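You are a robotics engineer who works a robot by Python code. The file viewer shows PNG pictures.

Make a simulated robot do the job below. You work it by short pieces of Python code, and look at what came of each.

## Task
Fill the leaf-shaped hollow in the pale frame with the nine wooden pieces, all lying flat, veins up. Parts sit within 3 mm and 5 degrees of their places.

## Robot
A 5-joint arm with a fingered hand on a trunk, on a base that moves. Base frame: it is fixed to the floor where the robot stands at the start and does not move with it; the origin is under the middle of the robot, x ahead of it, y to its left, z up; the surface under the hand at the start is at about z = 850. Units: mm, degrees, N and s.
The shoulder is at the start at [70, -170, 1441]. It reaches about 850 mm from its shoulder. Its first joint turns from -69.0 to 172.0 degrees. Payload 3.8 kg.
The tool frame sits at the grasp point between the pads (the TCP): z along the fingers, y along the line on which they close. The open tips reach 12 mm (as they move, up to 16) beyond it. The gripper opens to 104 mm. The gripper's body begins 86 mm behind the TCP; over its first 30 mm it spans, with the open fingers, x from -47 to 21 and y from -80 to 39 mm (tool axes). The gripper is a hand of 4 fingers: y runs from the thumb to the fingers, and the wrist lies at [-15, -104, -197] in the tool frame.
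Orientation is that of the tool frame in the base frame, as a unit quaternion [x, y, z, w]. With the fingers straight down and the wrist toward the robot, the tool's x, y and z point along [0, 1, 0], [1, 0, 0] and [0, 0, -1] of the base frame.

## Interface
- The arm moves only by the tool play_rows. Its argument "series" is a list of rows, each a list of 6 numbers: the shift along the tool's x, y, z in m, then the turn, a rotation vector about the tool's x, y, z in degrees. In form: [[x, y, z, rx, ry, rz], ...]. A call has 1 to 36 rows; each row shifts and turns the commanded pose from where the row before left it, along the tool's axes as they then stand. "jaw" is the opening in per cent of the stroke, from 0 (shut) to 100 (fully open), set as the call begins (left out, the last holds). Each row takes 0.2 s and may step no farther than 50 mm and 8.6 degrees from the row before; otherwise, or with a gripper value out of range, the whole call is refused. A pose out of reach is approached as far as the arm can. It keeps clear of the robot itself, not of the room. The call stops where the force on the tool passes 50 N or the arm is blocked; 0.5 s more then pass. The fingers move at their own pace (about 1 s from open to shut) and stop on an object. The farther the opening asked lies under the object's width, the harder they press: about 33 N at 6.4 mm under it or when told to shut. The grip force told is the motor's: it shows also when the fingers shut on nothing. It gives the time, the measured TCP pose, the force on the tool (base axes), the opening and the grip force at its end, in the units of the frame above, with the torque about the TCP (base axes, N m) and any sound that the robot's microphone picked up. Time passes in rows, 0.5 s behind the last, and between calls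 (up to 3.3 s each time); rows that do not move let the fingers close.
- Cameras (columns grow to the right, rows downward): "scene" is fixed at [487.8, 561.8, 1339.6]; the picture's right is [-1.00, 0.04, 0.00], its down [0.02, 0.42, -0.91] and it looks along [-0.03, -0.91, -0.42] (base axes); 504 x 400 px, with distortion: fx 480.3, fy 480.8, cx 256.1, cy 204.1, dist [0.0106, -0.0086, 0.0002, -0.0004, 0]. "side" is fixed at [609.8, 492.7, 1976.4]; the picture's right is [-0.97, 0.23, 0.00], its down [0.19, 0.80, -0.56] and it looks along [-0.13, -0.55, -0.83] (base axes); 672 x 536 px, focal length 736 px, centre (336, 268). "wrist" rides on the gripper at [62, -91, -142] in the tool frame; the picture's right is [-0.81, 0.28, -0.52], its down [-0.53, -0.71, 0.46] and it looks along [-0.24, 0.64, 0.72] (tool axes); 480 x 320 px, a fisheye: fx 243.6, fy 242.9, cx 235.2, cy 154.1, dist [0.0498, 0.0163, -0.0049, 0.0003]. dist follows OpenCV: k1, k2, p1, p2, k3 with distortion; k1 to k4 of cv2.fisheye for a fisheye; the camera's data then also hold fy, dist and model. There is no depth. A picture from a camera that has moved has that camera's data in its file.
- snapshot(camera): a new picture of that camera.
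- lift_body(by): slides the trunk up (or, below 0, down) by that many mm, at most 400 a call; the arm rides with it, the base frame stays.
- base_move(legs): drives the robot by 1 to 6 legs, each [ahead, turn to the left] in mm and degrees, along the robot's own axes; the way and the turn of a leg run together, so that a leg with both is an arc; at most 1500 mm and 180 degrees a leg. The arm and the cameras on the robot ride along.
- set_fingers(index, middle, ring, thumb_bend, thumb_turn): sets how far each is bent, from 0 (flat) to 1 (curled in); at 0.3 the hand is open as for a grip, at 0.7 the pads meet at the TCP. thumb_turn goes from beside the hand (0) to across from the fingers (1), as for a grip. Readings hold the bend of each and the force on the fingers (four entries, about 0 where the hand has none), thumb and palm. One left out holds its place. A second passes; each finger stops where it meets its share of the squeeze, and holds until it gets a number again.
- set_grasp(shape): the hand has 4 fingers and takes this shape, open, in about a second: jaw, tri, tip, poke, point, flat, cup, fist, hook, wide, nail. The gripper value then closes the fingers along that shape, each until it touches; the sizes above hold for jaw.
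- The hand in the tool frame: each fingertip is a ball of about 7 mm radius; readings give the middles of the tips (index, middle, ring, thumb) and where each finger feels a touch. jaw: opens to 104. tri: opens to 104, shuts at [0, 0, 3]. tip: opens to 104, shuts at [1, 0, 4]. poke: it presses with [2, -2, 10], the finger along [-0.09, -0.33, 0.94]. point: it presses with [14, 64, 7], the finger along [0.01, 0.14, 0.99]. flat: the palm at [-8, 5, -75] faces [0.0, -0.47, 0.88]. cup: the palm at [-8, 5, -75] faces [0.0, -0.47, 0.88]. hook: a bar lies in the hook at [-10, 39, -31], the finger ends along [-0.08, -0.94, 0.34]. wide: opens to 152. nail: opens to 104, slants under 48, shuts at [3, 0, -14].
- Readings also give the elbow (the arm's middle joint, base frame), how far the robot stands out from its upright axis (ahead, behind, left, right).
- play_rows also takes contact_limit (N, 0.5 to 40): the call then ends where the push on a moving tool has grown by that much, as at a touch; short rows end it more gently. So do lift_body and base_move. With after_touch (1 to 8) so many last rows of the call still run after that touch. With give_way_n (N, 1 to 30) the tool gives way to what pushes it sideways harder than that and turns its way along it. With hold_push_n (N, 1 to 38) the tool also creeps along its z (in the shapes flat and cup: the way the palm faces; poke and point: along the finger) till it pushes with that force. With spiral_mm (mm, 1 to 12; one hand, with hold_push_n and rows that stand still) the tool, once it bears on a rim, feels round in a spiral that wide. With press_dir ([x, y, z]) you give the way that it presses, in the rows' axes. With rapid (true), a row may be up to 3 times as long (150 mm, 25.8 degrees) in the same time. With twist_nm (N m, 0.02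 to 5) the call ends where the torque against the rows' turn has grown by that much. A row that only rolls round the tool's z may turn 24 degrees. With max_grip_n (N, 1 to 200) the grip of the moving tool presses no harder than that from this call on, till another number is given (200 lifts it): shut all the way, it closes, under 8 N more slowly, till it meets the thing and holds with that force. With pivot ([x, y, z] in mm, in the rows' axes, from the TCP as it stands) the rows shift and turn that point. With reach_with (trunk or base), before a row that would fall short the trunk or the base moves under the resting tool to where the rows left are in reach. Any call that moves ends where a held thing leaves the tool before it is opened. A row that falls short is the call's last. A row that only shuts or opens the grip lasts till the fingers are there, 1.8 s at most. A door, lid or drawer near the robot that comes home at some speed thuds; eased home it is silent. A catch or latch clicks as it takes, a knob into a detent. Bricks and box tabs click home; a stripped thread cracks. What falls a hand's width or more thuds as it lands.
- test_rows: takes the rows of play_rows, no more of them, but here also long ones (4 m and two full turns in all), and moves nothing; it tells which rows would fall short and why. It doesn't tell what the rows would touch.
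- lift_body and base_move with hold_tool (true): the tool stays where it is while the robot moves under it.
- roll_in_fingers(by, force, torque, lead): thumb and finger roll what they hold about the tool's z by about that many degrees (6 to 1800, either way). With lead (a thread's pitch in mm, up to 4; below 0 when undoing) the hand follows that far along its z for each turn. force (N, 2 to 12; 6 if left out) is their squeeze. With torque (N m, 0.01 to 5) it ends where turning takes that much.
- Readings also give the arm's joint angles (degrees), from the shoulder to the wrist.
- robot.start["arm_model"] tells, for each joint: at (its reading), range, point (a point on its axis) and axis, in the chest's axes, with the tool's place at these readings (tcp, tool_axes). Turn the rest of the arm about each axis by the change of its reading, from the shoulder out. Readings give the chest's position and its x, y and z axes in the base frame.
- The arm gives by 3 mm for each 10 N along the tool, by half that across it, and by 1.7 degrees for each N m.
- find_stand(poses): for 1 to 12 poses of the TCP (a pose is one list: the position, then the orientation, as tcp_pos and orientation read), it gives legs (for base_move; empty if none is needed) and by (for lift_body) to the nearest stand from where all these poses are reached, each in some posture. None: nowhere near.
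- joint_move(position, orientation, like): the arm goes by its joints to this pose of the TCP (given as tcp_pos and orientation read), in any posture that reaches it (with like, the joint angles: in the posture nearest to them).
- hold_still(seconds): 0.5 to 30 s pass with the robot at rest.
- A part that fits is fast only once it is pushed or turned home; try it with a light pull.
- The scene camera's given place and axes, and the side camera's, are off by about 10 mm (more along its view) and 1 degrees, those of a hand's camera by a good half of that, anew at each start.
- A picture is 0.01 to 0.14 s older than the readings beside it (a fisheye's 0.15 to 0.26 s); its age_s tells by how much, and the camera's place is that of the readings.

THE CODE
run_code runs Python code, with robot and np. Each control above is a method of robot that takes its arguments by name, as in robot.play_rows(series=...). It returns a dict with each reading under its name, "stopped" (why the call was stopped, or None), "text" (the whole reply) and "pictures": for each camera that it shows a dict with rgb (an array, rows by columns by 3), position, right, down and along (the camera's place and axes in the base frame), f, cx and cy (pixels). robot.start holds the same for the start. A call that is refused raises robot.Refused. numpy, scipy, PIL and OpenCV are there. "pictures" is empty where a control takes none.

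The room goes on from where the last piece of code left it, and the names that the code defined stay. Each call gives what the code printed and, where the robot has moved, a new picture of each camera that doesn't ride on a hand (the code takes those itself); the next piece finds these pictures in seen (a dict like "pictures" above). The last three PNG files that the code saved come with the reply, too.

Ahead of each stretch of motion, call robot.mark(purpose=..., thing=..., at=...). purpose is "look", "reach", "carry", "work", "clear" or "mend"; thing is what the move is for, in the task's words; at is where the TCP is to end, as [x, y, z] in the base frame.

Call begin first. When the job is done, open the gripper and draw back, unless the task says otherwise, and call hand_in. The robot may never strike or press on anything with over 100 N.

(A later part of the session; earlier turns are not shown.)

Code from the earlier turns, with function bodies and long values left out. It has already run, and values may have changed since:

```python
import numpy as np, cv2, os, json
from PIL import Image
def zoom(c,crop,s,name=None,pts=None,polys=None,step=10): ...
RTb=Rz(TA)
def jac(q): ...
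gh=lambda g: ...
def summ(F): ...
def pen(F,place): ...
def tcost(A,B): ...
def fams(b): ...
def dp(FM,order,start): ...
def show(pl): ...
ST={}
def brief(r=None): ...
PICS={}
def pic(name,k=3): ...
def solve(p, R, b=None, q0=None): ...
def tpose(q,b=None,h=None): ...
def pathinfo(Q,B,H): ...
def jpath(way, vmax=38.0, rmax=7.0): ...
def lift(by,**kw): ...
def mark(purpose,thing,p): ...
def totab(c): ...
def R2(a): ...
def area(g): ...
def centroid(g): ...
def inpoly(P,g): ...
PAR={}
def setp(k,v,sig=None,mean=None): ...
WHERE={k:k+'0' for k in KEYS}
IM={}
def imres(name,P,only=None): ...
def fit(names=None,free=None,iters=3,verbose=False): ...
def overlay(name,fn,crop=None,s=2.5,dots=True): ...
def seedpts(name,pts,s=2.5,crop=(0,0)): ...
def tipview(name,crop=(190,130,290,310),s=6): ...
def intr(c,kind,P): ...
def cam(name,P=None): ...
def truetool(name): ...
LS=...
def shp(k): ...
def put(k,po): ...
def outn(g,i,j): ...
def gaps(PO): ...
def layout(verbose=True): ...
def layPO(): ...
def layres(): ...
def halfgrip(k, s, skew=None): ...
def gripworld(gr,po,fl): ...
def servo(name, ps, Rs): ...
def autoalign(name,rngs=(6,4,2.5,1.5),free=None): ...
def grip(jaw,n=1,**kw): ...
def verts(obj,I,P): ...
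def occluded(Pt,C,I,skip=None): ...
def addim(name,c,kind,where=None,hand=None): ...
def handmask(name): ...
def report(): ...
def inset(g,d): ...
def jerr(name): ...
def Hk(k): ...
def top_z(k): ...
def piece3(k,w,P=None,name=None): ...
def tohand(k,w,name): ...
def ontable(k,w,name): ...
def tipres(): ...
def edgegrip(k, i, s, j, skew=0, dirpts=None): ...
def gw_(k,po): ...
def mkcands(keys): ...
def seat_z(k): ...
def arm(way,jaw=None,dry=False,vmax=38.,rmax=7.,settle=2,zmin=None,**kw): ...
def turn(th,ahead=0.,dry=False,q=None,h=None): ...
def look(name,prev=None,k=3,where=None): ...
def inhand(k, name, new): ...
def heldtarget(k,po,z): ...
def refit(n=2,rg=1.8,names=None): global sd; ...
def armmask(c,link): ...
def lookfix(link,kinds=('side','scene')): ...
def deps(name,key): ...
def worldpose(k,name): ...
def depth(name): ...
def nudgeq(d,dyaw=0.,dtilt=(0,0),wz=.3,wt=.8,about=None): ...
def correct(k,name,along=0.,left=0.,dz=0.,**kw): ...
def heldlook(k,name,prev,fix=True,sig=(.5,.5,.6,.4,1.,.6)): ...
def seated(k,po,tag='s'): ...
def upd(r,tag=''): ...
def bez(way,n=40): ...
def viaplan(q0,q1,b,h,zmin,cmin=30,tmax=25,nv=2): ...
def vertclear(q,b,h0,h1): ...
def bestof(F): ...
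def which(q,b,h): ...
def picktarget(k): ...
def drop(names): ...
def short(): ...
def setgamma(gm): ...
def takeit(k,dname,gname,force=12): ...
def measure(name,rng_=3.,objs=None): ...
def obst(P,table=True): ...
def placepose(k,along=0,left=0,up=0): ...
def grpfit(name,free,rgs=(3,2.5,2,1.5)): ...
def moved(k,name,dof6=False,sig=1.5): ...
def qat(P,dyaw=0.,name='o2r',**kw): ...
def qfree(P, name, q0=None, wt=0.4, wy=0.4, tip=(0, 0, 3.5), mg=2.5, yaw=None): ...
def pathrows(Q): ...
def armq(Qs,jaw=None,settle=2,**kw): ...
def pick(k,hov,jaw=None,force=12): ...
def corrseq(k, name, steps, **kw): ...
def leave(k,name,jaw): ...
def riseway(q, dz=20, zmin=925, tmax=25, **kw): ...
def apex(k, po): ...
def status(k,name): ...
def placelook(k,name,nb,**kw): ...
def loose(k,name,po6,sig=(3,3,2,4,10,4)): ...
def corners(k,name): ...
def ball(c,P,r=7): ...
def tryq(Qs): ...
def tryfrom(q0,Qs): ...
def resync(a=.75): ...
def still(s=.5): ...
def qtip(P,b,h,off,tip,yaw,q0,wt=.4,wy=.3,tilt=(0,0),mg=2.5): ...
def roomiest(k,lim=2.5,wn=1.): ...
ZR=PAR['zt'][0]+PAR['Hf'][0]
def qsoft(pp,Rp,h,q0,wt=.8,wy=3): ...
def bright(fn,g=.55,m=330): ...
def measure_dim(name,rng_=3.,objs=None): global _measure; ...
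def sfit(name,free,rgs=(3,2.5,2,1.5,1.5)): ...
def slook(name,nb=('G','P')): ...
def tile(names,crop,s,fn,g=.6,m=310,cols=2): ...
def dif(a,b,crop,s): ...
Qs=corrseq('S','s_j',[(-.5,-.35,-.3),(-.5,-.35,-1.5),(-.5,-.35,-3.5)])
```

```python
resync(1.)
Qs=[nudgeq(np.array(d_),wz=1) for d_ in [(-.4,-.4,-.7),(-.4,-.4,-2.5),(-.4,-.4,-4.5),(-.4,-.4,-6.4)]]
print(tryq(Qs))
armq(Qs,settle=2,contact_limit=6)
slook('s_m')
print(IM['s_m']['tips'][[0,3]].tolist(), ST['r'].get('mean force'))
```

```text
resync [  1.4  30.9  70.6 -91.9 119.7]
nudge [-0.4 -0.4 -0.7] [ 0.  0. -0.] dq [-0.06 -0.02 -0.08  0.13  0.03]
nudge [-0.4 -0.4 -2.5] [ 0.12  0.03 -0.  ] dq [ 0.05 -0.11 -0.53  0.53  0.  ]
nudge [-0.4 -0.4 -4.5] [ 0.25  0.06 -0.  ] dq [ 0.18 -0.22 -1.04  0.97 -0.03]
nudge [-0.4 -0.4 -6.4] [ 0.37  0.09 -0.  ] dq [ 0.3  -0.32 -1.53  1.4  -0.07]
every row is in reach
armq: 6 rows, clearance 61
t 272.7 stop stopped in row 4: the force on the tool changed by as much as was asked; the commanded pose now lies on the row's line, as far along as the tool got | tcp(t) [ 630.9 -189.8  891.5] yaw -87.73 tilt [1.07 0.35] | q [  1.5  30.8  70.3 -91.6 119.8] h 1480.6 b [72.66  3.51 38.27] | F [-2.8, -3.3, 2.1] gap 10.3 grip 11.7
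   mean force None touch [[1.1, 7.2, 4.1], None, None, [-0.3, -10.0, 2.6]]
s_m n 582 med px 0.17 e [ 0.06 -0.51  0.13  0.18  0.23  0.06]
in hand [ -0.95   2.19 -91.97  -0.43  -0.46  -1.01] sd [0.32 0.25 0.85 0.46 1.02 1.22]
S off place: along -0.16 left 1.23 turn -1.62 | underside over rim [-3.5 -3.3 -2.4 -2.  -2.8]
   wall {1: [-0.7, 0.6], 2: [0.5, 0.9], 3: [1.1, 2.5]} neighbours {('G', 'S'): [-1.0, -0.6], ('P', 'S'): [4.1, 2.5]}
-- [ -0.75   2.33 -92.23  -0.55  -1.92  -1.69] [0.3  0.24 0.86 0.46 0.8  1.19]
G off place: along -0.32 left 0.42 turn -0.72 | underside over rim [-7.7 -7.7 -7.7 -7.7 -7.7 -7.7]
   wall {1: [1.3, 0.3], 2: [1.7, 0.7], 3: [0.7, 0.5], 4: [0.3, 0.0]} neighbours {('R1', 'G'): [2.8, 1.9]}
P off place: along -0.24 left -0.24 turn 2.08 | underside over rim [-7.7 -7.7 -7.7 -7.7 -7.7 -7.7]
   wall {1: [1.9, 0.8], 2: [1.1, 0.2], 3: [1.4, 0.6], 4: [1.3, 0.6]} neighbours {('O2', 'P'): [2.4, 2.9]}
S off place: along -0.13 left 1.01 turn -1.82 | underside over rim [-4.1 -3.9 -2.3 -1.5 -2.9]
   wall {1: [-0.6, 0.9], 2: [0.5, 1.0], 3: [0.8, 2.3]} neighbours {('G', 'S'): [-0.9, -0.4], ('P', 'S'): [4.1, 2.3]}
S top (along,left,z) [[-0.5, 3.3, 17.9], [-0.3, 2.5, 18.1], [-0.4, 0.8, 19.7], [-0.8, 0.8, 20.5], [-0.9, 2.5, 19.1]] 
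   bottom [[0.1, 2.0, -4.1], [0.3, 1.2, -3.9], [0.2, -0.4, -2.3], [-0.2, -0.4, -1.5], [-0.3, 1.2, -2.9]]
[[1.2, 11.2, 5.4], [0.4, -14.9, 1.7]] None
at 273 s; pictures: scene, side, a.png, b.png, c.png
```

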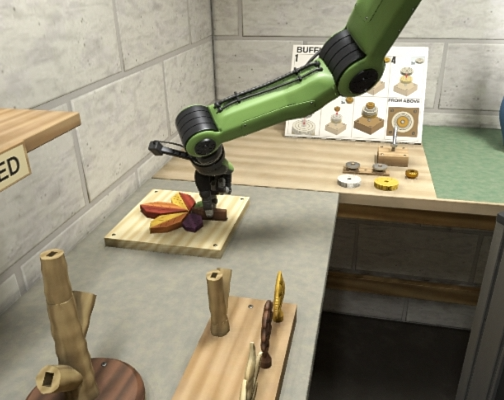

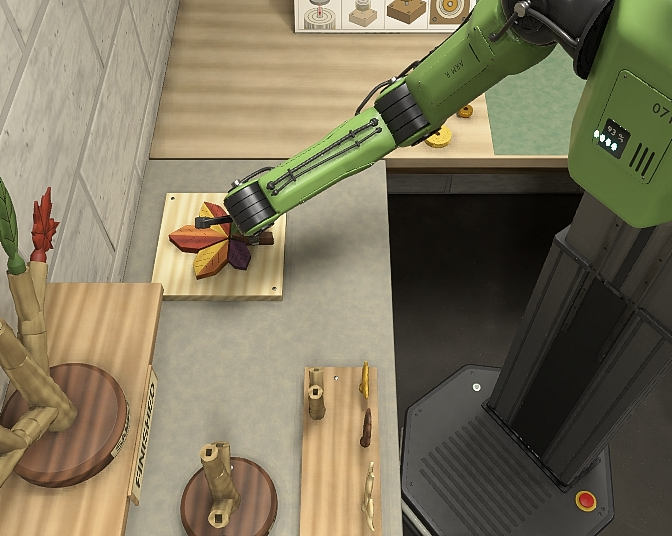

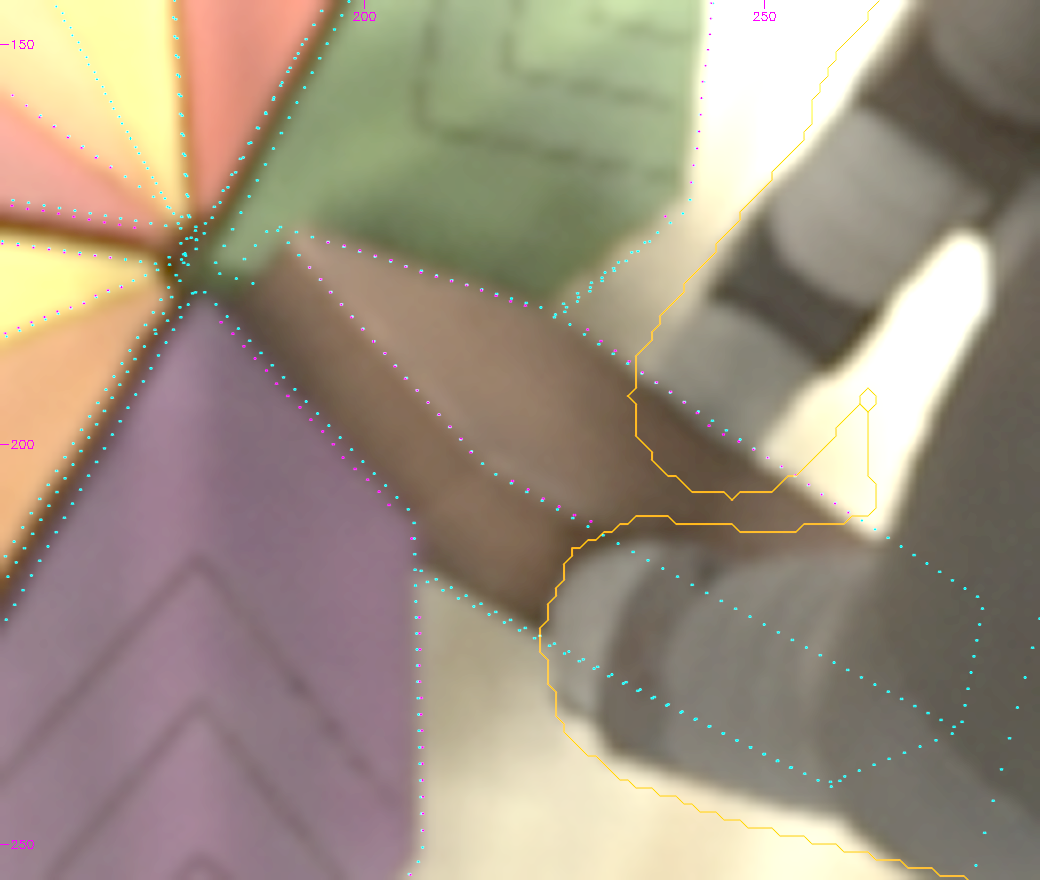

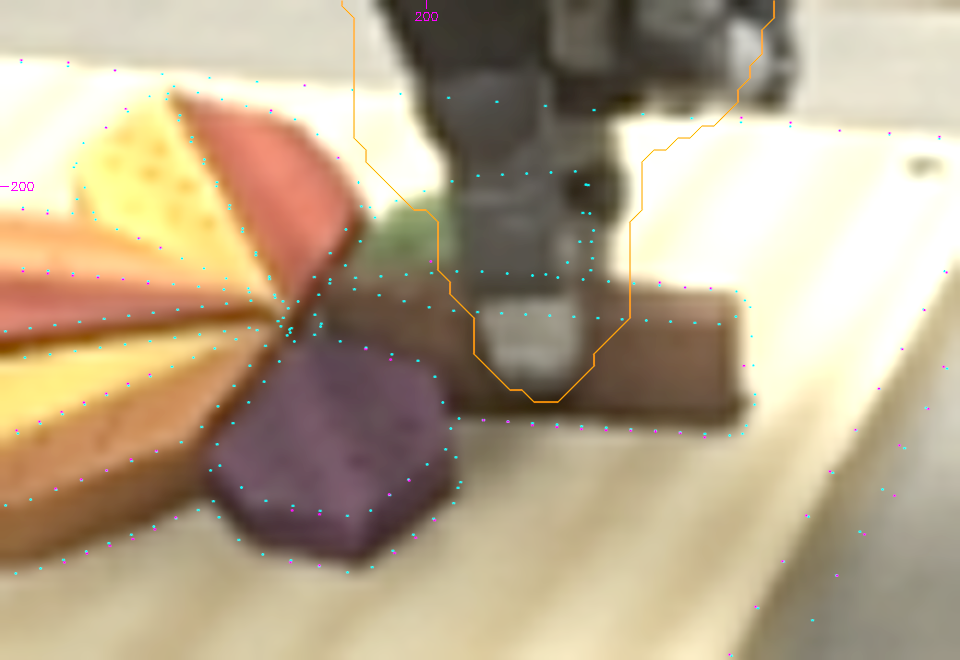

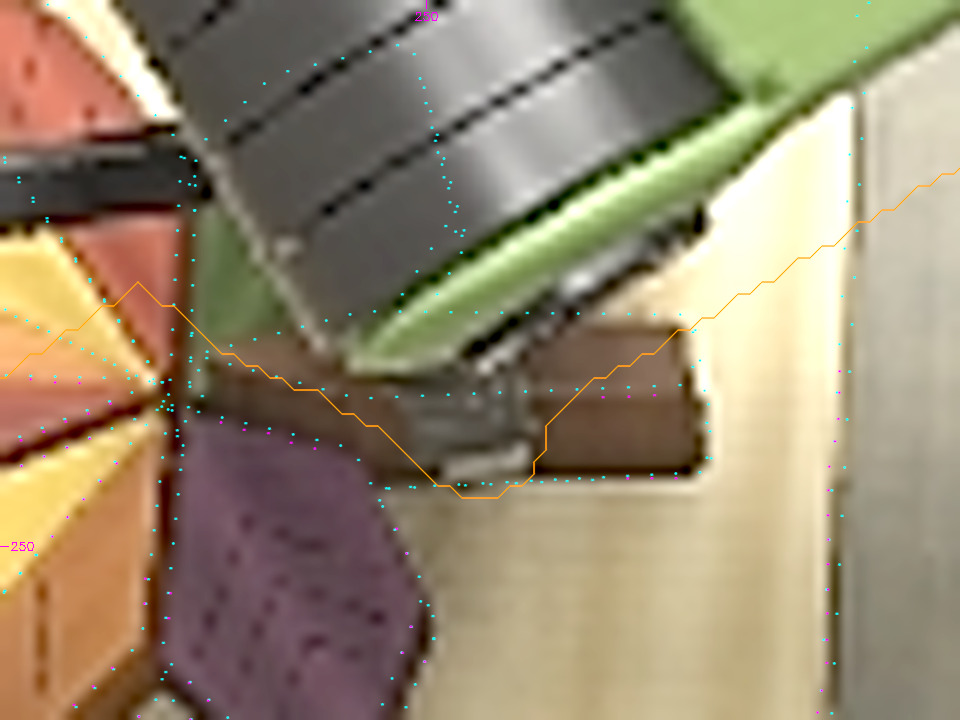

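```python
print(ST['r']['text'])
for n in('s_h','s_i','s_j','s_k','s_l','s_m'):
    r=PICS[n]['r']; print(n,{k:r[k] for k in r if k in('force','torque','finger forces','touch','mean force','mean torque','finger bends','bend')})
print(ST['r'].keys())
for k in 'GP': print(k,put(k,PAR['po_'+WHERE[k]][:3]).round(1).tolist())
print('S',piece3('S',WHERE['S'],None,'s_m')[1].round(1).tolist()); print(PAR['leaf'].reshape(-1,2)[LS['S']].round(1).tolist())
```

```text
clock: 272.7
tcp_pos: [565.1, -338.8, 891.5]
orientation: [0.995, -0.104, 0.004, -0.009]
contact_force: [-2.8, -3.3, 2.1]
torque: [0.01, 0.03, -0.04]
finger_gap: 10.3
grasp_force: 11.7
shape: tip
bend: [0.66, 1.0, 1.0, 0.63, 1.0]
finger forces: [13.6, 0.1, 0.0, 0.0, 10.9, 0.0]
fingertips: [[1.2, 11.2, 5.4], [-8.1, -2.1, -57.9], [-24.6, -4.2, -66.5], [0.4, -14.9, 1.7]]
touch: [[1.1, 7.2, 4.1], -, -, [-0.3, -10.0, 2.6]]
joint angles: [1.5, 30.8, 0.0, 70.3, 0.0, -91.6, 119.8]
elbow: [308.2, -285.7, 1189.1]
joints allow a turn about the tool's z of: [0.0, 0.0]
trunk travel left (down, up): [-933.0, 7.0]
robot x, y, heading: [72.1, -14.2, 24.1]
stands out: [450.0, 272.0, 309.0, 542.0]
chest position: [71.3, -15.0, 1480.6]
chest axes: [[0.9133, 0.4074, 0.0007], [-0.4074, 0.9133, 0.0001], [-0.0006, -0.0004, 1.0]]
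stopped in row 4: the force on the tool changed by as much as was asked; the commanded pose now lies on the row's line, as far along as the tool got
s_h {'mean force': [-0.01, -0.04, -0.29], 'torque': [0.0, -0.02, -0.03], 'bend': [0.67, 1.0, 1.0, 0.63, 1.0], 'finger forces': [11.9, 0.0, 0.1, 0.1, 12.1, 0.1], 'touch': [[1.3, 6.5, 3.1], None, None, [0.7, -10.3, 2.8]]}
s_i {'mean force': [-0.13, 0.03, -0.1], 'torque': [0.0, 0.04, -0.01], 'bend': [0.67, 1.0, 1.0, 0.63, 1.0], 'finger forces': [12.1, 0.2, 0.0, 0.0, 12.0, 0.1], 'touch': [[0.8, 5.7, 4.8], None, None, [1.0, -10.7, 3.0]]}
s_j {'mean force': [-0.36, -0.67, -0.05], 'torque': [-0.03, 0.0, -0.03], 'bend': [0.66, 1.0, 1.0, 0.64, 1.0], 'finger forces': [12.1, 0.0, 0.0, 0.1, 10.9, 0.1], 'touch': [[1.3, 5.9, 4.7], None, None, [0.1, -10.2, 3.7]]}
s_k {'torque': [-0.06, -0.02, -0.04], 'bend': [0.66, 1.0, 1.0, 0.63, 1.0], 'finger forces': [13.2, 0.1, 0.1, 0.0, 11.1, 0.0], 'touch': [[2.1, 5.8, 3.6], None, None, [0.4, -10.1, 3.2]]}
s_l {'mean force': [-1.09, -1.11, 1.41], 'torque': [0.02, -0.01, 0.01], 'bend': [0.66, 1.0, 1.0, 0.63, 1.0], 'finger forces': [12.5, 0.1, 0.0, 0.1, 11.1, 0.0], 'touch': [[1.0, 5.5, 3.8], None, None, [-0.3, -9.8, 2.9]]}
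s_m {'torque': [0.01, 0.03, -0.04], 'bend': [0.66, 1.0, 1.0, 0.63, 1.0], 'finger forces': [13.6, 0.1, 0.0, 0.0, 10.9, 0.0], 'touch': [[1.1, 7.2, 4.1], None, None, [-0.3, -10.0, 2.6]]}
dict_keys(['stopped', 'text', 'clock', 'tcp_pos', 'orientation', 'contact_force', 'torque', 'finger_gap', 'grasp_force', 'shape', 'bend', 'finger forces', 'fingertips', 'touch', 'joint angles', 'elbow', "joints allow a turn about the tool's z of", 'trunk travel left (down, up)', 'robot x, y, heading', 'stands out', 'chest position', 'chest axes', 'stopped in row 4', 'pictures'])
G [[678.0, -186.4], [651.5, -195.8], [640.0, -222.8], [649.2, -257.4], [670.5, -250.6], [681.5, -235.6]]
P [[678.3, -184.4], [652.0, -177.2], [638.8, -150.8], [645.3, -122.2], [665.2, -125.1], [677.7, -138.1]]
S [[675.8, -187.8, 867.1], [650.7, -196.2, 867.4], [599.4, -194.8, 869.0], [598.5, -180.8, 869.8], [649.8, -178.7, 868.4]]
Traceback (most recent call last):
  File "code188", line 6, in <module>
    print('S',piece3('S',WHERE['S'],None,'s_m')[1].round(1).tolist()); print(PAR['leaf'].reshape(-1,2)[LS['S']].round(1).tolist())
                                                                             ~~~~~~~~~~~~~~~~~~~~~~~~~^^^^^^^^^
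IndexError: only integers, slices (`:`), ellipsis (`...`), numpy.newaxis (`None`) and integer or boolean arrays are valid indices
at 273 s; pictures: none, as the robot has not moved
```

```python
r=robot.snapshot(camera='wrist'); print(r.keys()); print(r['text'][:600])
print(LS['S'],PAR['leaf'].reshape(-1,2)[[i for i in LS['S'] if i is not None]].round(1).tolist())
```

```text
dict_keys(['stopped', 'text', 'taken', 'pictures'])
taken
[None, 10, 11, 12, 13] [[650.0, -196.0], [599.1, -196.0], [597.6, -180.4], [649.7, -176.7]]
at 273 s; pictures: none, as the robot has not moved
```

```python
def wrench(n=8):
    F=[];T=[];FF=[];TC=[]
    for i in range(n):
        r=upd(robot.hold_still(seconds=.5),'still'); F.append(r['mean force']); T.append(r['torque']); FF.append(r['finger forces'])
        if r['touch'][0] is not None and r['touch'][3] is not None: TC.append([r['touch'][0],r['touch'][3]])
    F=np.array(F)@RTb; T=np.array(T)@RTb; print('F(table)',F.round(1).tolist()); print('T',T.round(2).tolist()); print('mean F',F.mean(0).round(2),'T',T.mean(0).round(3),'+-',(T.std(0)/np.sqrt(n)).round(3),'fingers',np.mean(FF,0).round(2),'touch',np.mean(TC,0).round(1).tolist() if TC else None)
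    return F.mean(0),T.mean(0)
print(RTb.round(3), np.array([-2.8,-3.3,2.1])@RTb)
F,T=wrench(8); brief()
print('line point',np.cross(F,T)/(F@F)*1000,'dir',F/np.linalg.norm(F))
```

```text
[[ 0.97  0.24  0.  ]
 [-0.24  0.97  0.  ]
 [ 0.    0.    1.  ]] [-1.9  -3.89  2.1 ]
F(table) [[-1.1, -3.1, 3.0], [-0.5, -3.3, 3.2], [-0.5, -3.0, 3.4], [-0.9, -2.9, 3.5], [-2.9, -4.1, 2.1], [-1.0, -3.4, 1.0], [0.4, -2.9, 0.5], [-0.3, -2.5, -0.2]]
T [[-0.02, 0.04, -0.02], [-0.04, -0.03, -0.01], [0.0, 0.0, -0.04], [-0.04, -0.0, -0.1], [-0.05, 0.01, -0.08], [0.0, -0.01, 0.02], [-0.08, -0.02, 0.01], [-0.03, -0.03, 0.0]]
mean F [-0.84 -3.16  2.06] T [-0.03 -0.01 -0.03] +- [0.01 0.01 0.01] fingers [13.55  0.02  0.04  0.   10.59  0.02] touch [[1.9, 6.7, 4.3], [1.2, -9.8, 3.1]]
t 276.9 stop None | tcp(t) [ 632.  -188.7  888.5] yaw -87.73 tilt [1.07 0.35] | q [  1.3  30.8  70.4 -91.4 119.9] h 1480.6 b [72.56  3.45 38.26] | F [0.3, -2.8, 0.7] gap 8.4 grip 12.2
line point [ 6.63 -6.14 -6.73] dir [-0.22 -0.82  0.53]
at 277 s; pictures: scene, side
```

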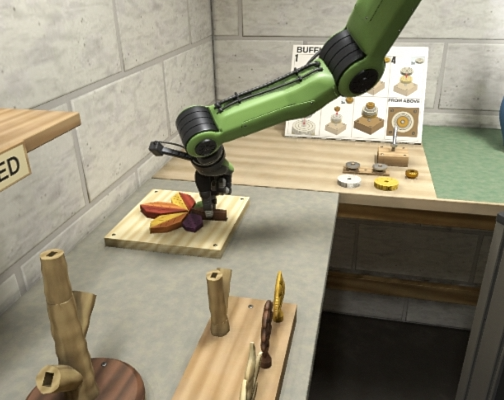

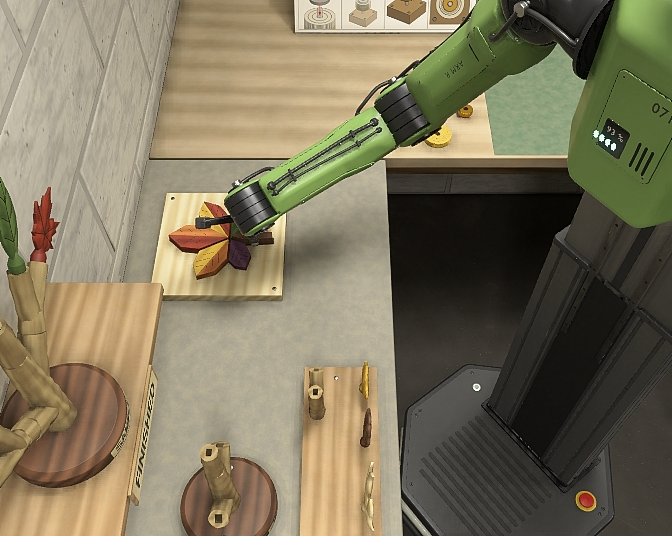

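```python
slook('s_n')
print(IM['s_n']['tips'][[0,3]].tolist(), ST['r']['touch'])
```

```text
s_n n 565 med px 0.15 e [ 0.05 -1.3   0.84  0.14  0.17  0.1 ]
in hand [ -1.5    3.13 -90.69  -1.03   2.23  -0.94] sd [0.3  0.23 0.75 0.44 0.9  1.18]
S off place: along -0.72 left 1.58 turn -0.31 | underside over rim [-4.8 -4.3 -3.5 -3.8 -4.6]
   wall {1: [-0.7, -0.5], 2: [1.2, 1.3], 3: [2.3, 2.5]} neighbours {('G', 'S'): [-0.6, -0.8], ('P', 'S'): [3.4, 2.3]}
-- [ -1.42   3.15 -90.82  -1.13   1.87  -1.24] [0.28 0.22 0.76 0.43 0.8  1.17]
G off place: along -0.33 left 0.38 turn -0.70 | underside over rim [-7.7 -7.7 -7.7 -7.7 -7.7 -7.7]
   wall {1: [1.3, 0.3], 2: [1.7, 0.7], 3: [0.8, 0.6], 4: [0.4, 0.1]} neighbours {('R1', 'G'): [2.8, 1.9]}
P off place: along -0.34 left -0.19 turn 2.03 | underside over rim [-7.7 -7.7 -7.7 -7.7 -7.7 -7.7]
   wall {1: [1.9, 0.7], 2: [1.1, 0.2], 3: [1.5, 0.7], 4: [1.3, 0.6]} neighbours {('O2', 'P'): [2.4, 2.9]}
S off place: along -0.65 left 1.60 turn -0.43 | underside over rim [-5.1 -4.5 -3.5 -3.7 -4.7]
   wall {1: [-0.7, -0.5], 2: [1.1, 1.2], 3: [2.2, 2.5]} neighbours {('G', 'S'): [-0.7, -0.9], ('P', 'S'): [3.4, 2.3]}
S top (along,left,z) [[-1.0, 1.7, 16.9], [-0.9, 1.5, 17.5], [-0.9, 1.2, 18.5], [-1.0, 1.2, 18.4], [-1.0, 1.5, 17.3]] 
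   bottom [[-0.5, 2.0, -5.1], [-0.5, 1.8, -4.5], [-0.5, 1.4, -3.5], [-0.6, 1.4, -3.7], [-0.6, 1.8, -4.7]]
[[2.6, 9.9, 4.7], [1.6, -15.2, 3.2]] [[1.6, 6.1, 4.6], None, None, [1.1, -9.6, 3.6]]
at 277 s; pictures: a.png, b.png, c.png
```

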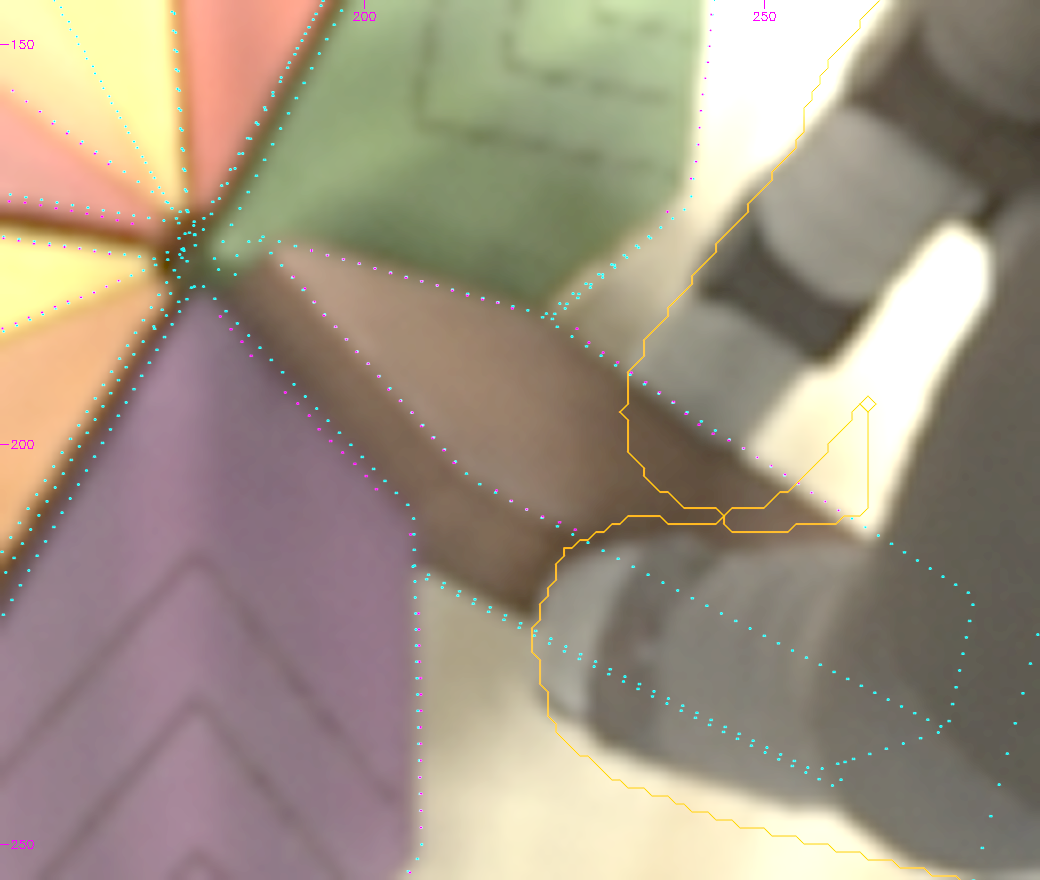

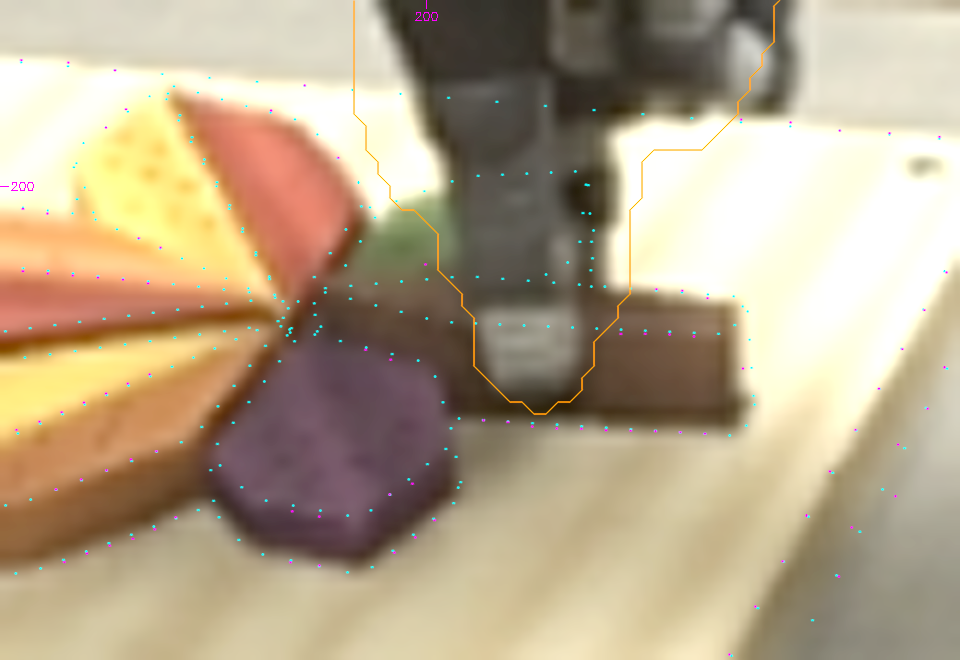

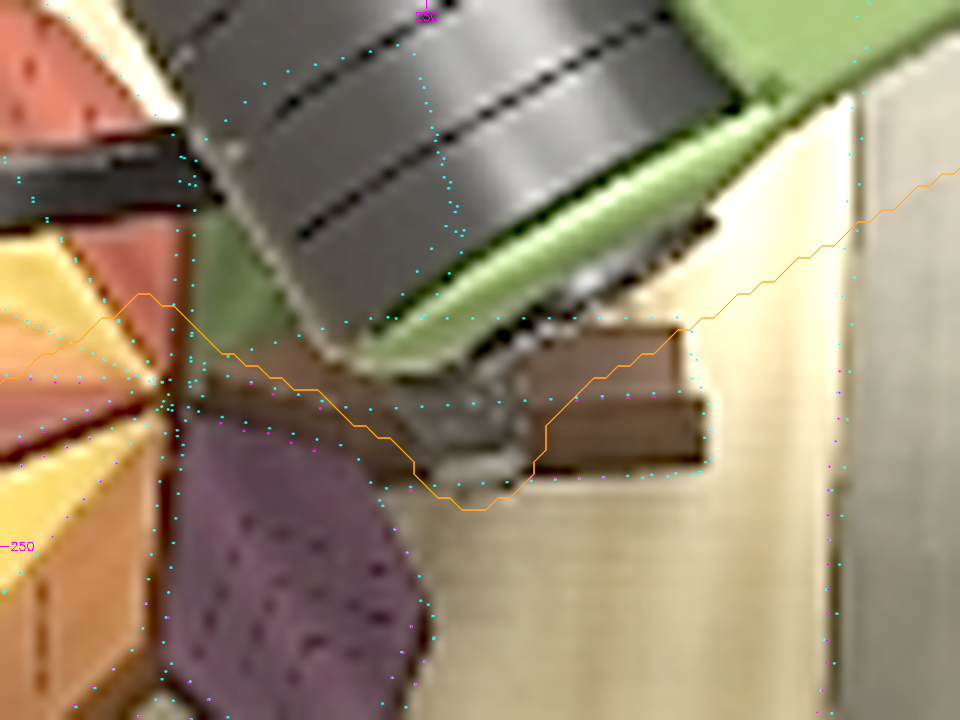

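```python
resync(1.)
Qs=[nudgeq(np.array(d_),wz=1) for d_ in [(-.2,-.8,-.8),(-.2,-.9,-2.3),(-.2,-.9,-4.2)]]
print(tryq(Qs))
armq(Qs,settle=3,contact_limit=7)
slook('s_o')
print(IM['s_o']['tips'][[0,3]].tolist(), ST['r'].get('mean force'),ST['r']['finger forces'])
print('TCP over floor',truetool('s_o')[0][2]-(ZR-PAR['D'][0]))
```

```text
resync [  1.3  30.8  70.4 -91.4 119.9]
nudge [-0.2 -0.8 -0.8] [-0.02 -0.    0.  ] dq [-0.04  0.01 -0.17  0.2   0.02]
nudge [-0.2 -0.9 -2.3] [ 0.07  0.02 -0.  ] dq [ 0.05 -0.06 -0.55  0.54 -0.01]
nudge [-0.2 -0.9 -4.2] [ 0.19  0.05 -0.  ] dq [ 0.17 -0.17 -1.04  0.96 -0.04]
every row is in reach
armq: 6 rows, clearance 59
t 278.3 stop None | tcp(t) [ 631.6 -190.2  885.8] yaw -87.74 tilt [1.29 0.21] | q [  1.6  30.6  69.1 -90.4 119.8] h 1480.6 b [72.5   3.49 38.26] | F [-0.7, -1.9, 0.7] gap 8.4 grip 12.4
   mean force [-0.32, -2.41, 0.22] touch [[2.1, 6.4, 4.5], None, None, [1.9, -10.3, 3.9]]
s_o n 599 med px 0.14 e [-0.44  0.02  0.34  0.18  0.21  0.12]
in hand [ -1.59   2.9  -90.68  -1.05   2.18  -2.32] sd [0.29 0.27 0.73 0.44 0.95 1.16]
S off place: along -0.10 left 1.78 turn -0.36 | underside over rim [-10.5  -9.4  -7.4  -7.5  -9.6]
   wall {1: [-0.9, -0.7], 2: [0.5, 0.6], 3: [2.4, 2.7]} neighbours {('G', 'S'): [-0.6, -0.8], ('P', 'S'): [3.7, 2.6]}
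-- [ -1.55   2.85 -90.78  -1.08   1.99  -2.59] [0.27 0.22 0.73 0.42 0.84 1.14]
G off place: along -0.32 left 0.45 turn -0.71 | underside over rim [-7.7 -7.7 -7.7 -7.7 -7.7 -7.7]
   wall {1: [1.4, 0.4], 2: [1.7, 0.8], 3: [0.7, 0.5], 4: [0.3, -0.0]} neighbours {('R1', 'G'): [2.7, 1.9]}
P off place: along -0.33 left -0.24 turn 2.15 | underside over rim [-7.7 -7.7 -7.7 -7.7 -7.7 -7.7]
   wall {1: [2.0, 0.8], 2: [1.1, 0.2], 3: [1.5, 0.7], 4: [1.3, 0.6]} neighbours {('O2', 'P'): [2.3, 2.9]}
S off place: along 0.01 left 1.76 turn -0.45 | underside over rim [-10.8  -9.6  -7.3  -7.3  -9.7]
   wall {1: [-0.9, -0.7], 2: [0.4, 0.5], 3: [2.3, 2.7]} neighbours {('G', 'S'): [-0.6, -0.8], ('P', 'S'): [3.9, 2.7]}
S top (along,left,z) [[-0.7, 2.0, 11.2], [-0.7, 1.8, 12.4], [-0.7, 1.4, 14.8], [-0.8, 1.3, 14.7], [-0.8, 1.8, 12.3]] 
   bottom [[0.3, 2.1, -10.8], [0.3, 1.9, -9.6], [0.3, 1.5, -7.3], [0.2, 1.5, -7.3], [0.2, 1.9, -9.7]]
[[2.6, 9.9, 4.7], [1.7, -15.4, 2.4]] [-0.32, -2.41, 0.22] [13.2, 0.0, 0.0, 0.1, 11.2, 0.0]
TCP over floor 21.85301341286015
at 278 s; pictures: scene, side, a.png, b.png, c.png
```

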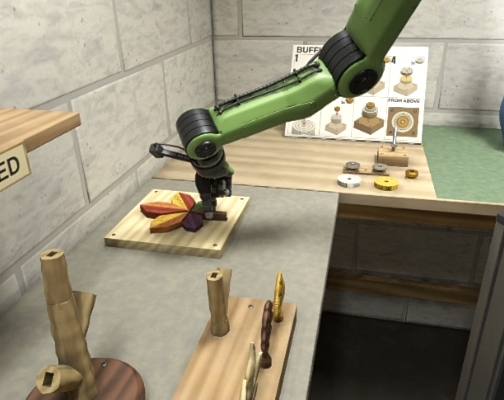

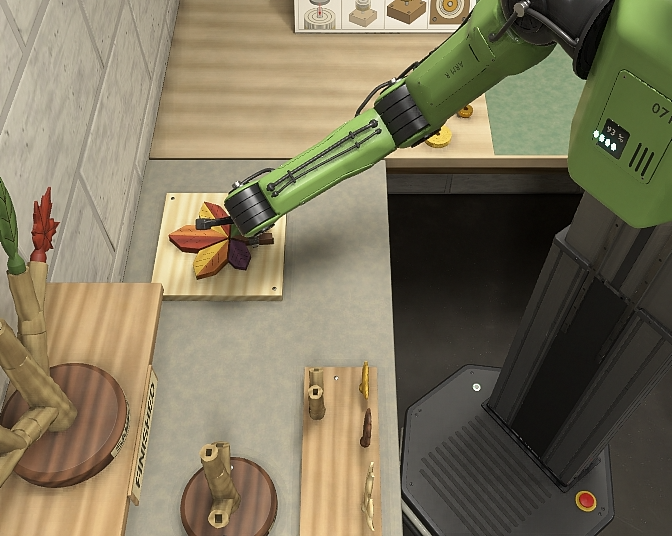

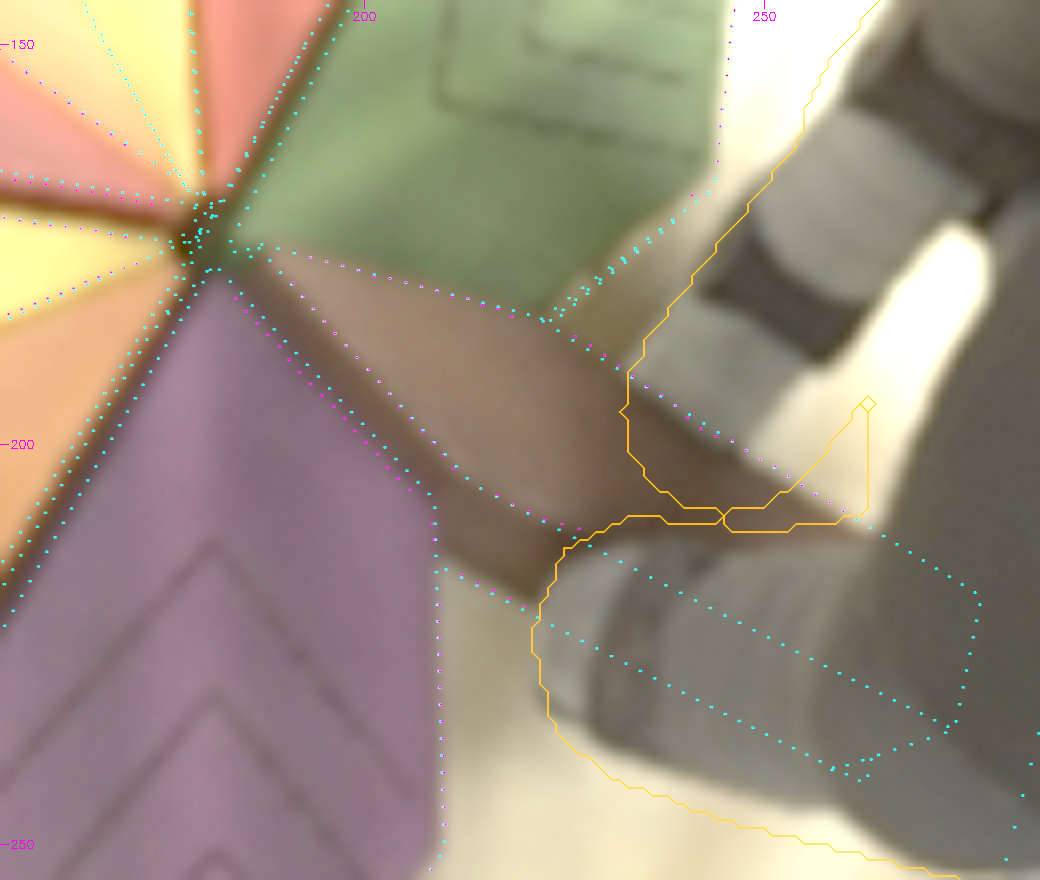

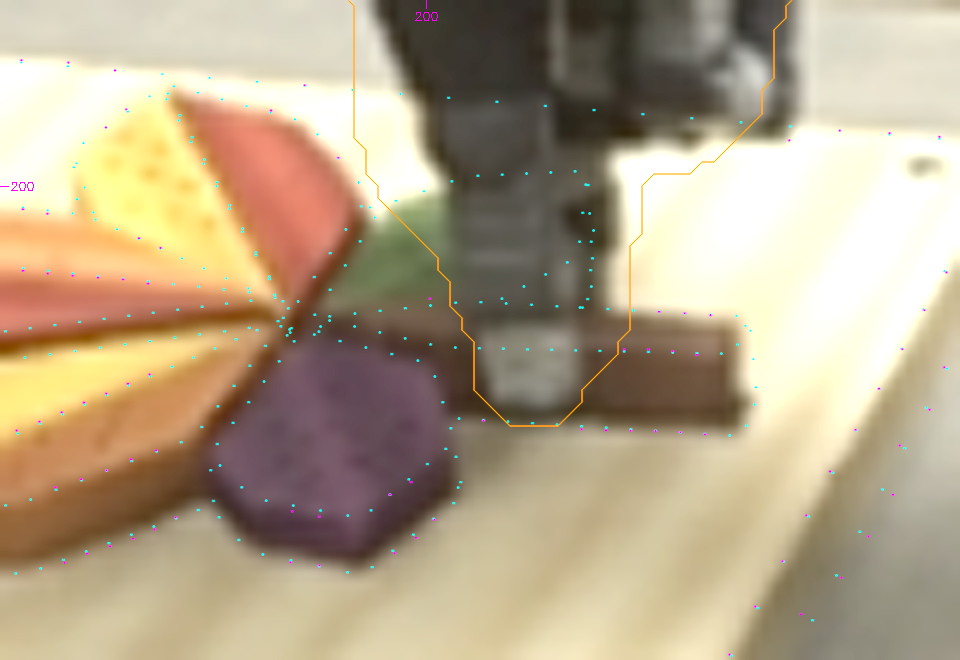

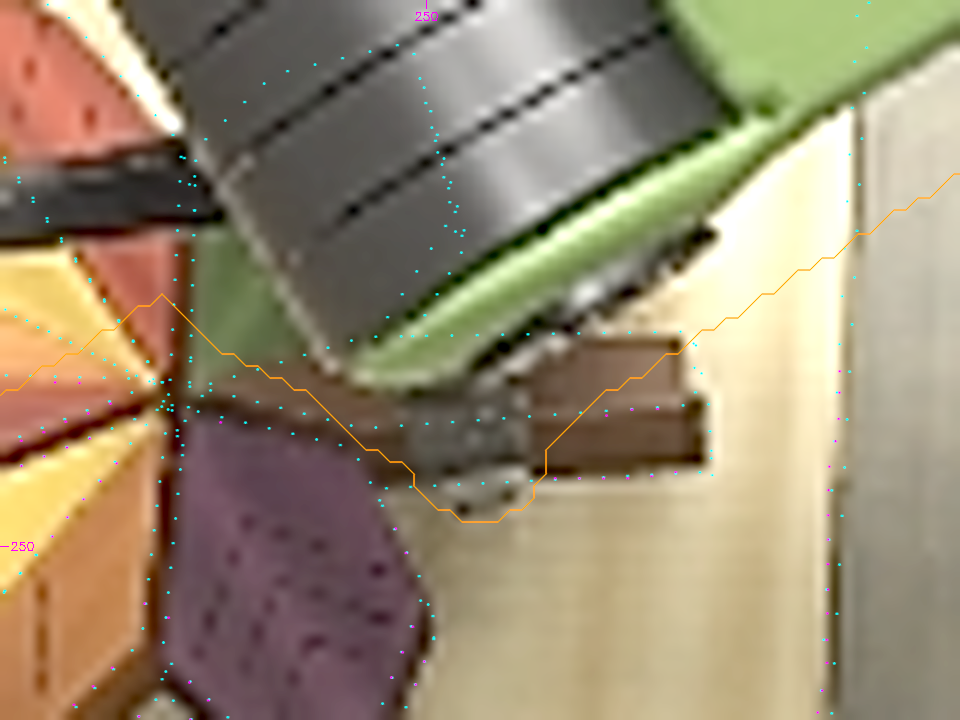

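```python
print(IM['s_bd']['tips'][[0,3]].tolist())
for n in PICS:
    r=PICS[n]['r']
    if r.get('shape')=='tip' and 15<r['finger_gap']<36 and r['grasp_force']<1: print(n,r['finger_gap'],r['fingertips'][0],r['fingertips'][3])
print(ST['q'],ST['qm'],ST['h'],ST['b'])
print(truetool('s_o')[0],ZR,PAR['D'])
```

```text
[[0.0, 27.1, 3.9], [0.6, -27.5, 3.1]]
o2r 30.4 [0.3, 22.4, 3.5] [-0.2, -23.7, 2.4]
r2m2 23.1 [0.8, 18.8, 4.4] [0.1, -19.7, 2.8]
y2r 27.8 [0.4, 18.6, 4.2] [-0.1, -21.6, 2.7]
r1a 29.6 [-0.3, 21.1, 4.2] [-0.9, -21.9, 2.9]
r1r 31.5 [-0.4, 21.9, 4.0] [0.1, -23.4, 2.0]
r1s 31.7 [-0.4, 21.9, 4.0] [0.1, -23.4, 2.0]
[  1.47  30.63  69.36 -90.44 119.86] [  1.6  30.6  69.1 -90.4 119.8] 1480.6 [72.5   3.49 38.26]
[ 631.5  -190.15  885.43] 871.2491543387673 [7.67]
at 278 s; pictures: none, as the robot has not moved
```

```python
Qs=[nudgeq(np.array(d_),wz=1) for d_ in [(0,-.2,-.8),(0,-.3,-1.6)]]
armq(Qs,settle=2,contact_limit=3)
print(ST['r']['finger forces'])
slook('s_p')
print('TCP over floor',truetool('s_p')[0][2]-(ZR-PAR['D'][0]))
```

```text
nudge [-0.  -0.2 -0.8] [ 0.04  0.01 -0.  ] dq [ 0.04 -0.03 -0.21  0.19 -0.01]
nudge [-0.  -0.3 -1.6] [ 0.08  0.02 -0.  ] dq [ 0.09 -0.06 -0.42  0.37 -0.03]
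armq: 4 rows, clearance 58
t 279.3 stop None | tcp(t) [ 631.1 -190.   883.9] yaw -87.74 tilt [1.29 0.21] | q [  1.6  30.6  68.8 -90.2 119.8] h 1480.6 b [72.45  3.53 38.26] | F [-0.6, -1.3, 0.8] gap 8.4 grip 12.1
   mean force [-0.13, -0.83, 0.37] touch [[1.3, 6.2, 3.4], None, None, [0.9, -10.8, 2.7]]
[12.7, 0.0, 0.0, 0.1, 12.0, 0.0]
s_p n 599 med px 0.14 e [ 0.01 -0.68  0.43  0.2   0.13  0.12]
in hand [ -1.61   2.53 -90.97  -1.45   3.57  -2.43] sd [0.29 0.27 0.71 0.42 0.99 1.15]
S off place: along 0.30 left 2.43 turn -0.68 | underside over rim [-11.7 -10.3  -8.2  -8.7 -10.9]
   wall {1: [-1.7, -1.2], 2: [0.1, 0.2], 3: [2.9, 3.4]} neighbours {('G', 'S'): [-1.3, -1.4], ('P', 'S'): [4.7, 3.5]}
-- [ -1.48   2.49 -91.13  -1.6    3.24  -2.87] [0.27 0.22 0.7  0.41 0.88 1.13]
G off place: along -0.33 left 0.43 turn -0.83 | underside over rim [-7.7 -7.7 -7.7 -7.7 -7.7 -7.7]
   wall {1: [1.4, 0.3], 2: [1.7, 0.7], 3: [0.8, 0.5], 4: [0.3, 0.0]} neighbours {('R1', 'G'): [2.7, 1.9]}
P off place: along -0.35 left -0.28 turn 2.32 | underside over rim [-7.7 -7.7 -7.7 -7.7 -7.7 -7.7]
   wall {1: [2.1, 0.8], 2: [1.2, 0.2], 3: [1.5, 0.7], 4: [1.3, 0.6]} neighbours {('O2', 'P'): [2.2, 2.9]}
S off place: along 0.48 left 2.45 turn -0.84 | underside over rim [-12.2 -10.7  -8.2  -8.6 -11.2]
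   wall {1: [-1.7, -1.1], 2: [-0.1, 0.1], 3: [2.8, 3.5]} neighbours {('G', 'S'): [-1.4, -1.4], ('P', 'S'): [5.0, 3.6]}
S top (along,left,z) [[-0.3, 2.6, 9.8], [-0.2, 2.2, 11.3], [-0.3, 1.5, 13.8], [-0.5, 1.4, 13.4], [-0.5, 2.2, 10.8]] 
   bottom [[0.8, 3.2, -12.2], [0.9, 2.9, -10.7], [0.8, 2.1, -8.2], [0.6, 2.1, -8.6], [0.7, 2.9, -11.2]]
TCP over floor 21.13780430394877
at 279 s; pictures: scene, side, a.png, b.png, c.png
```

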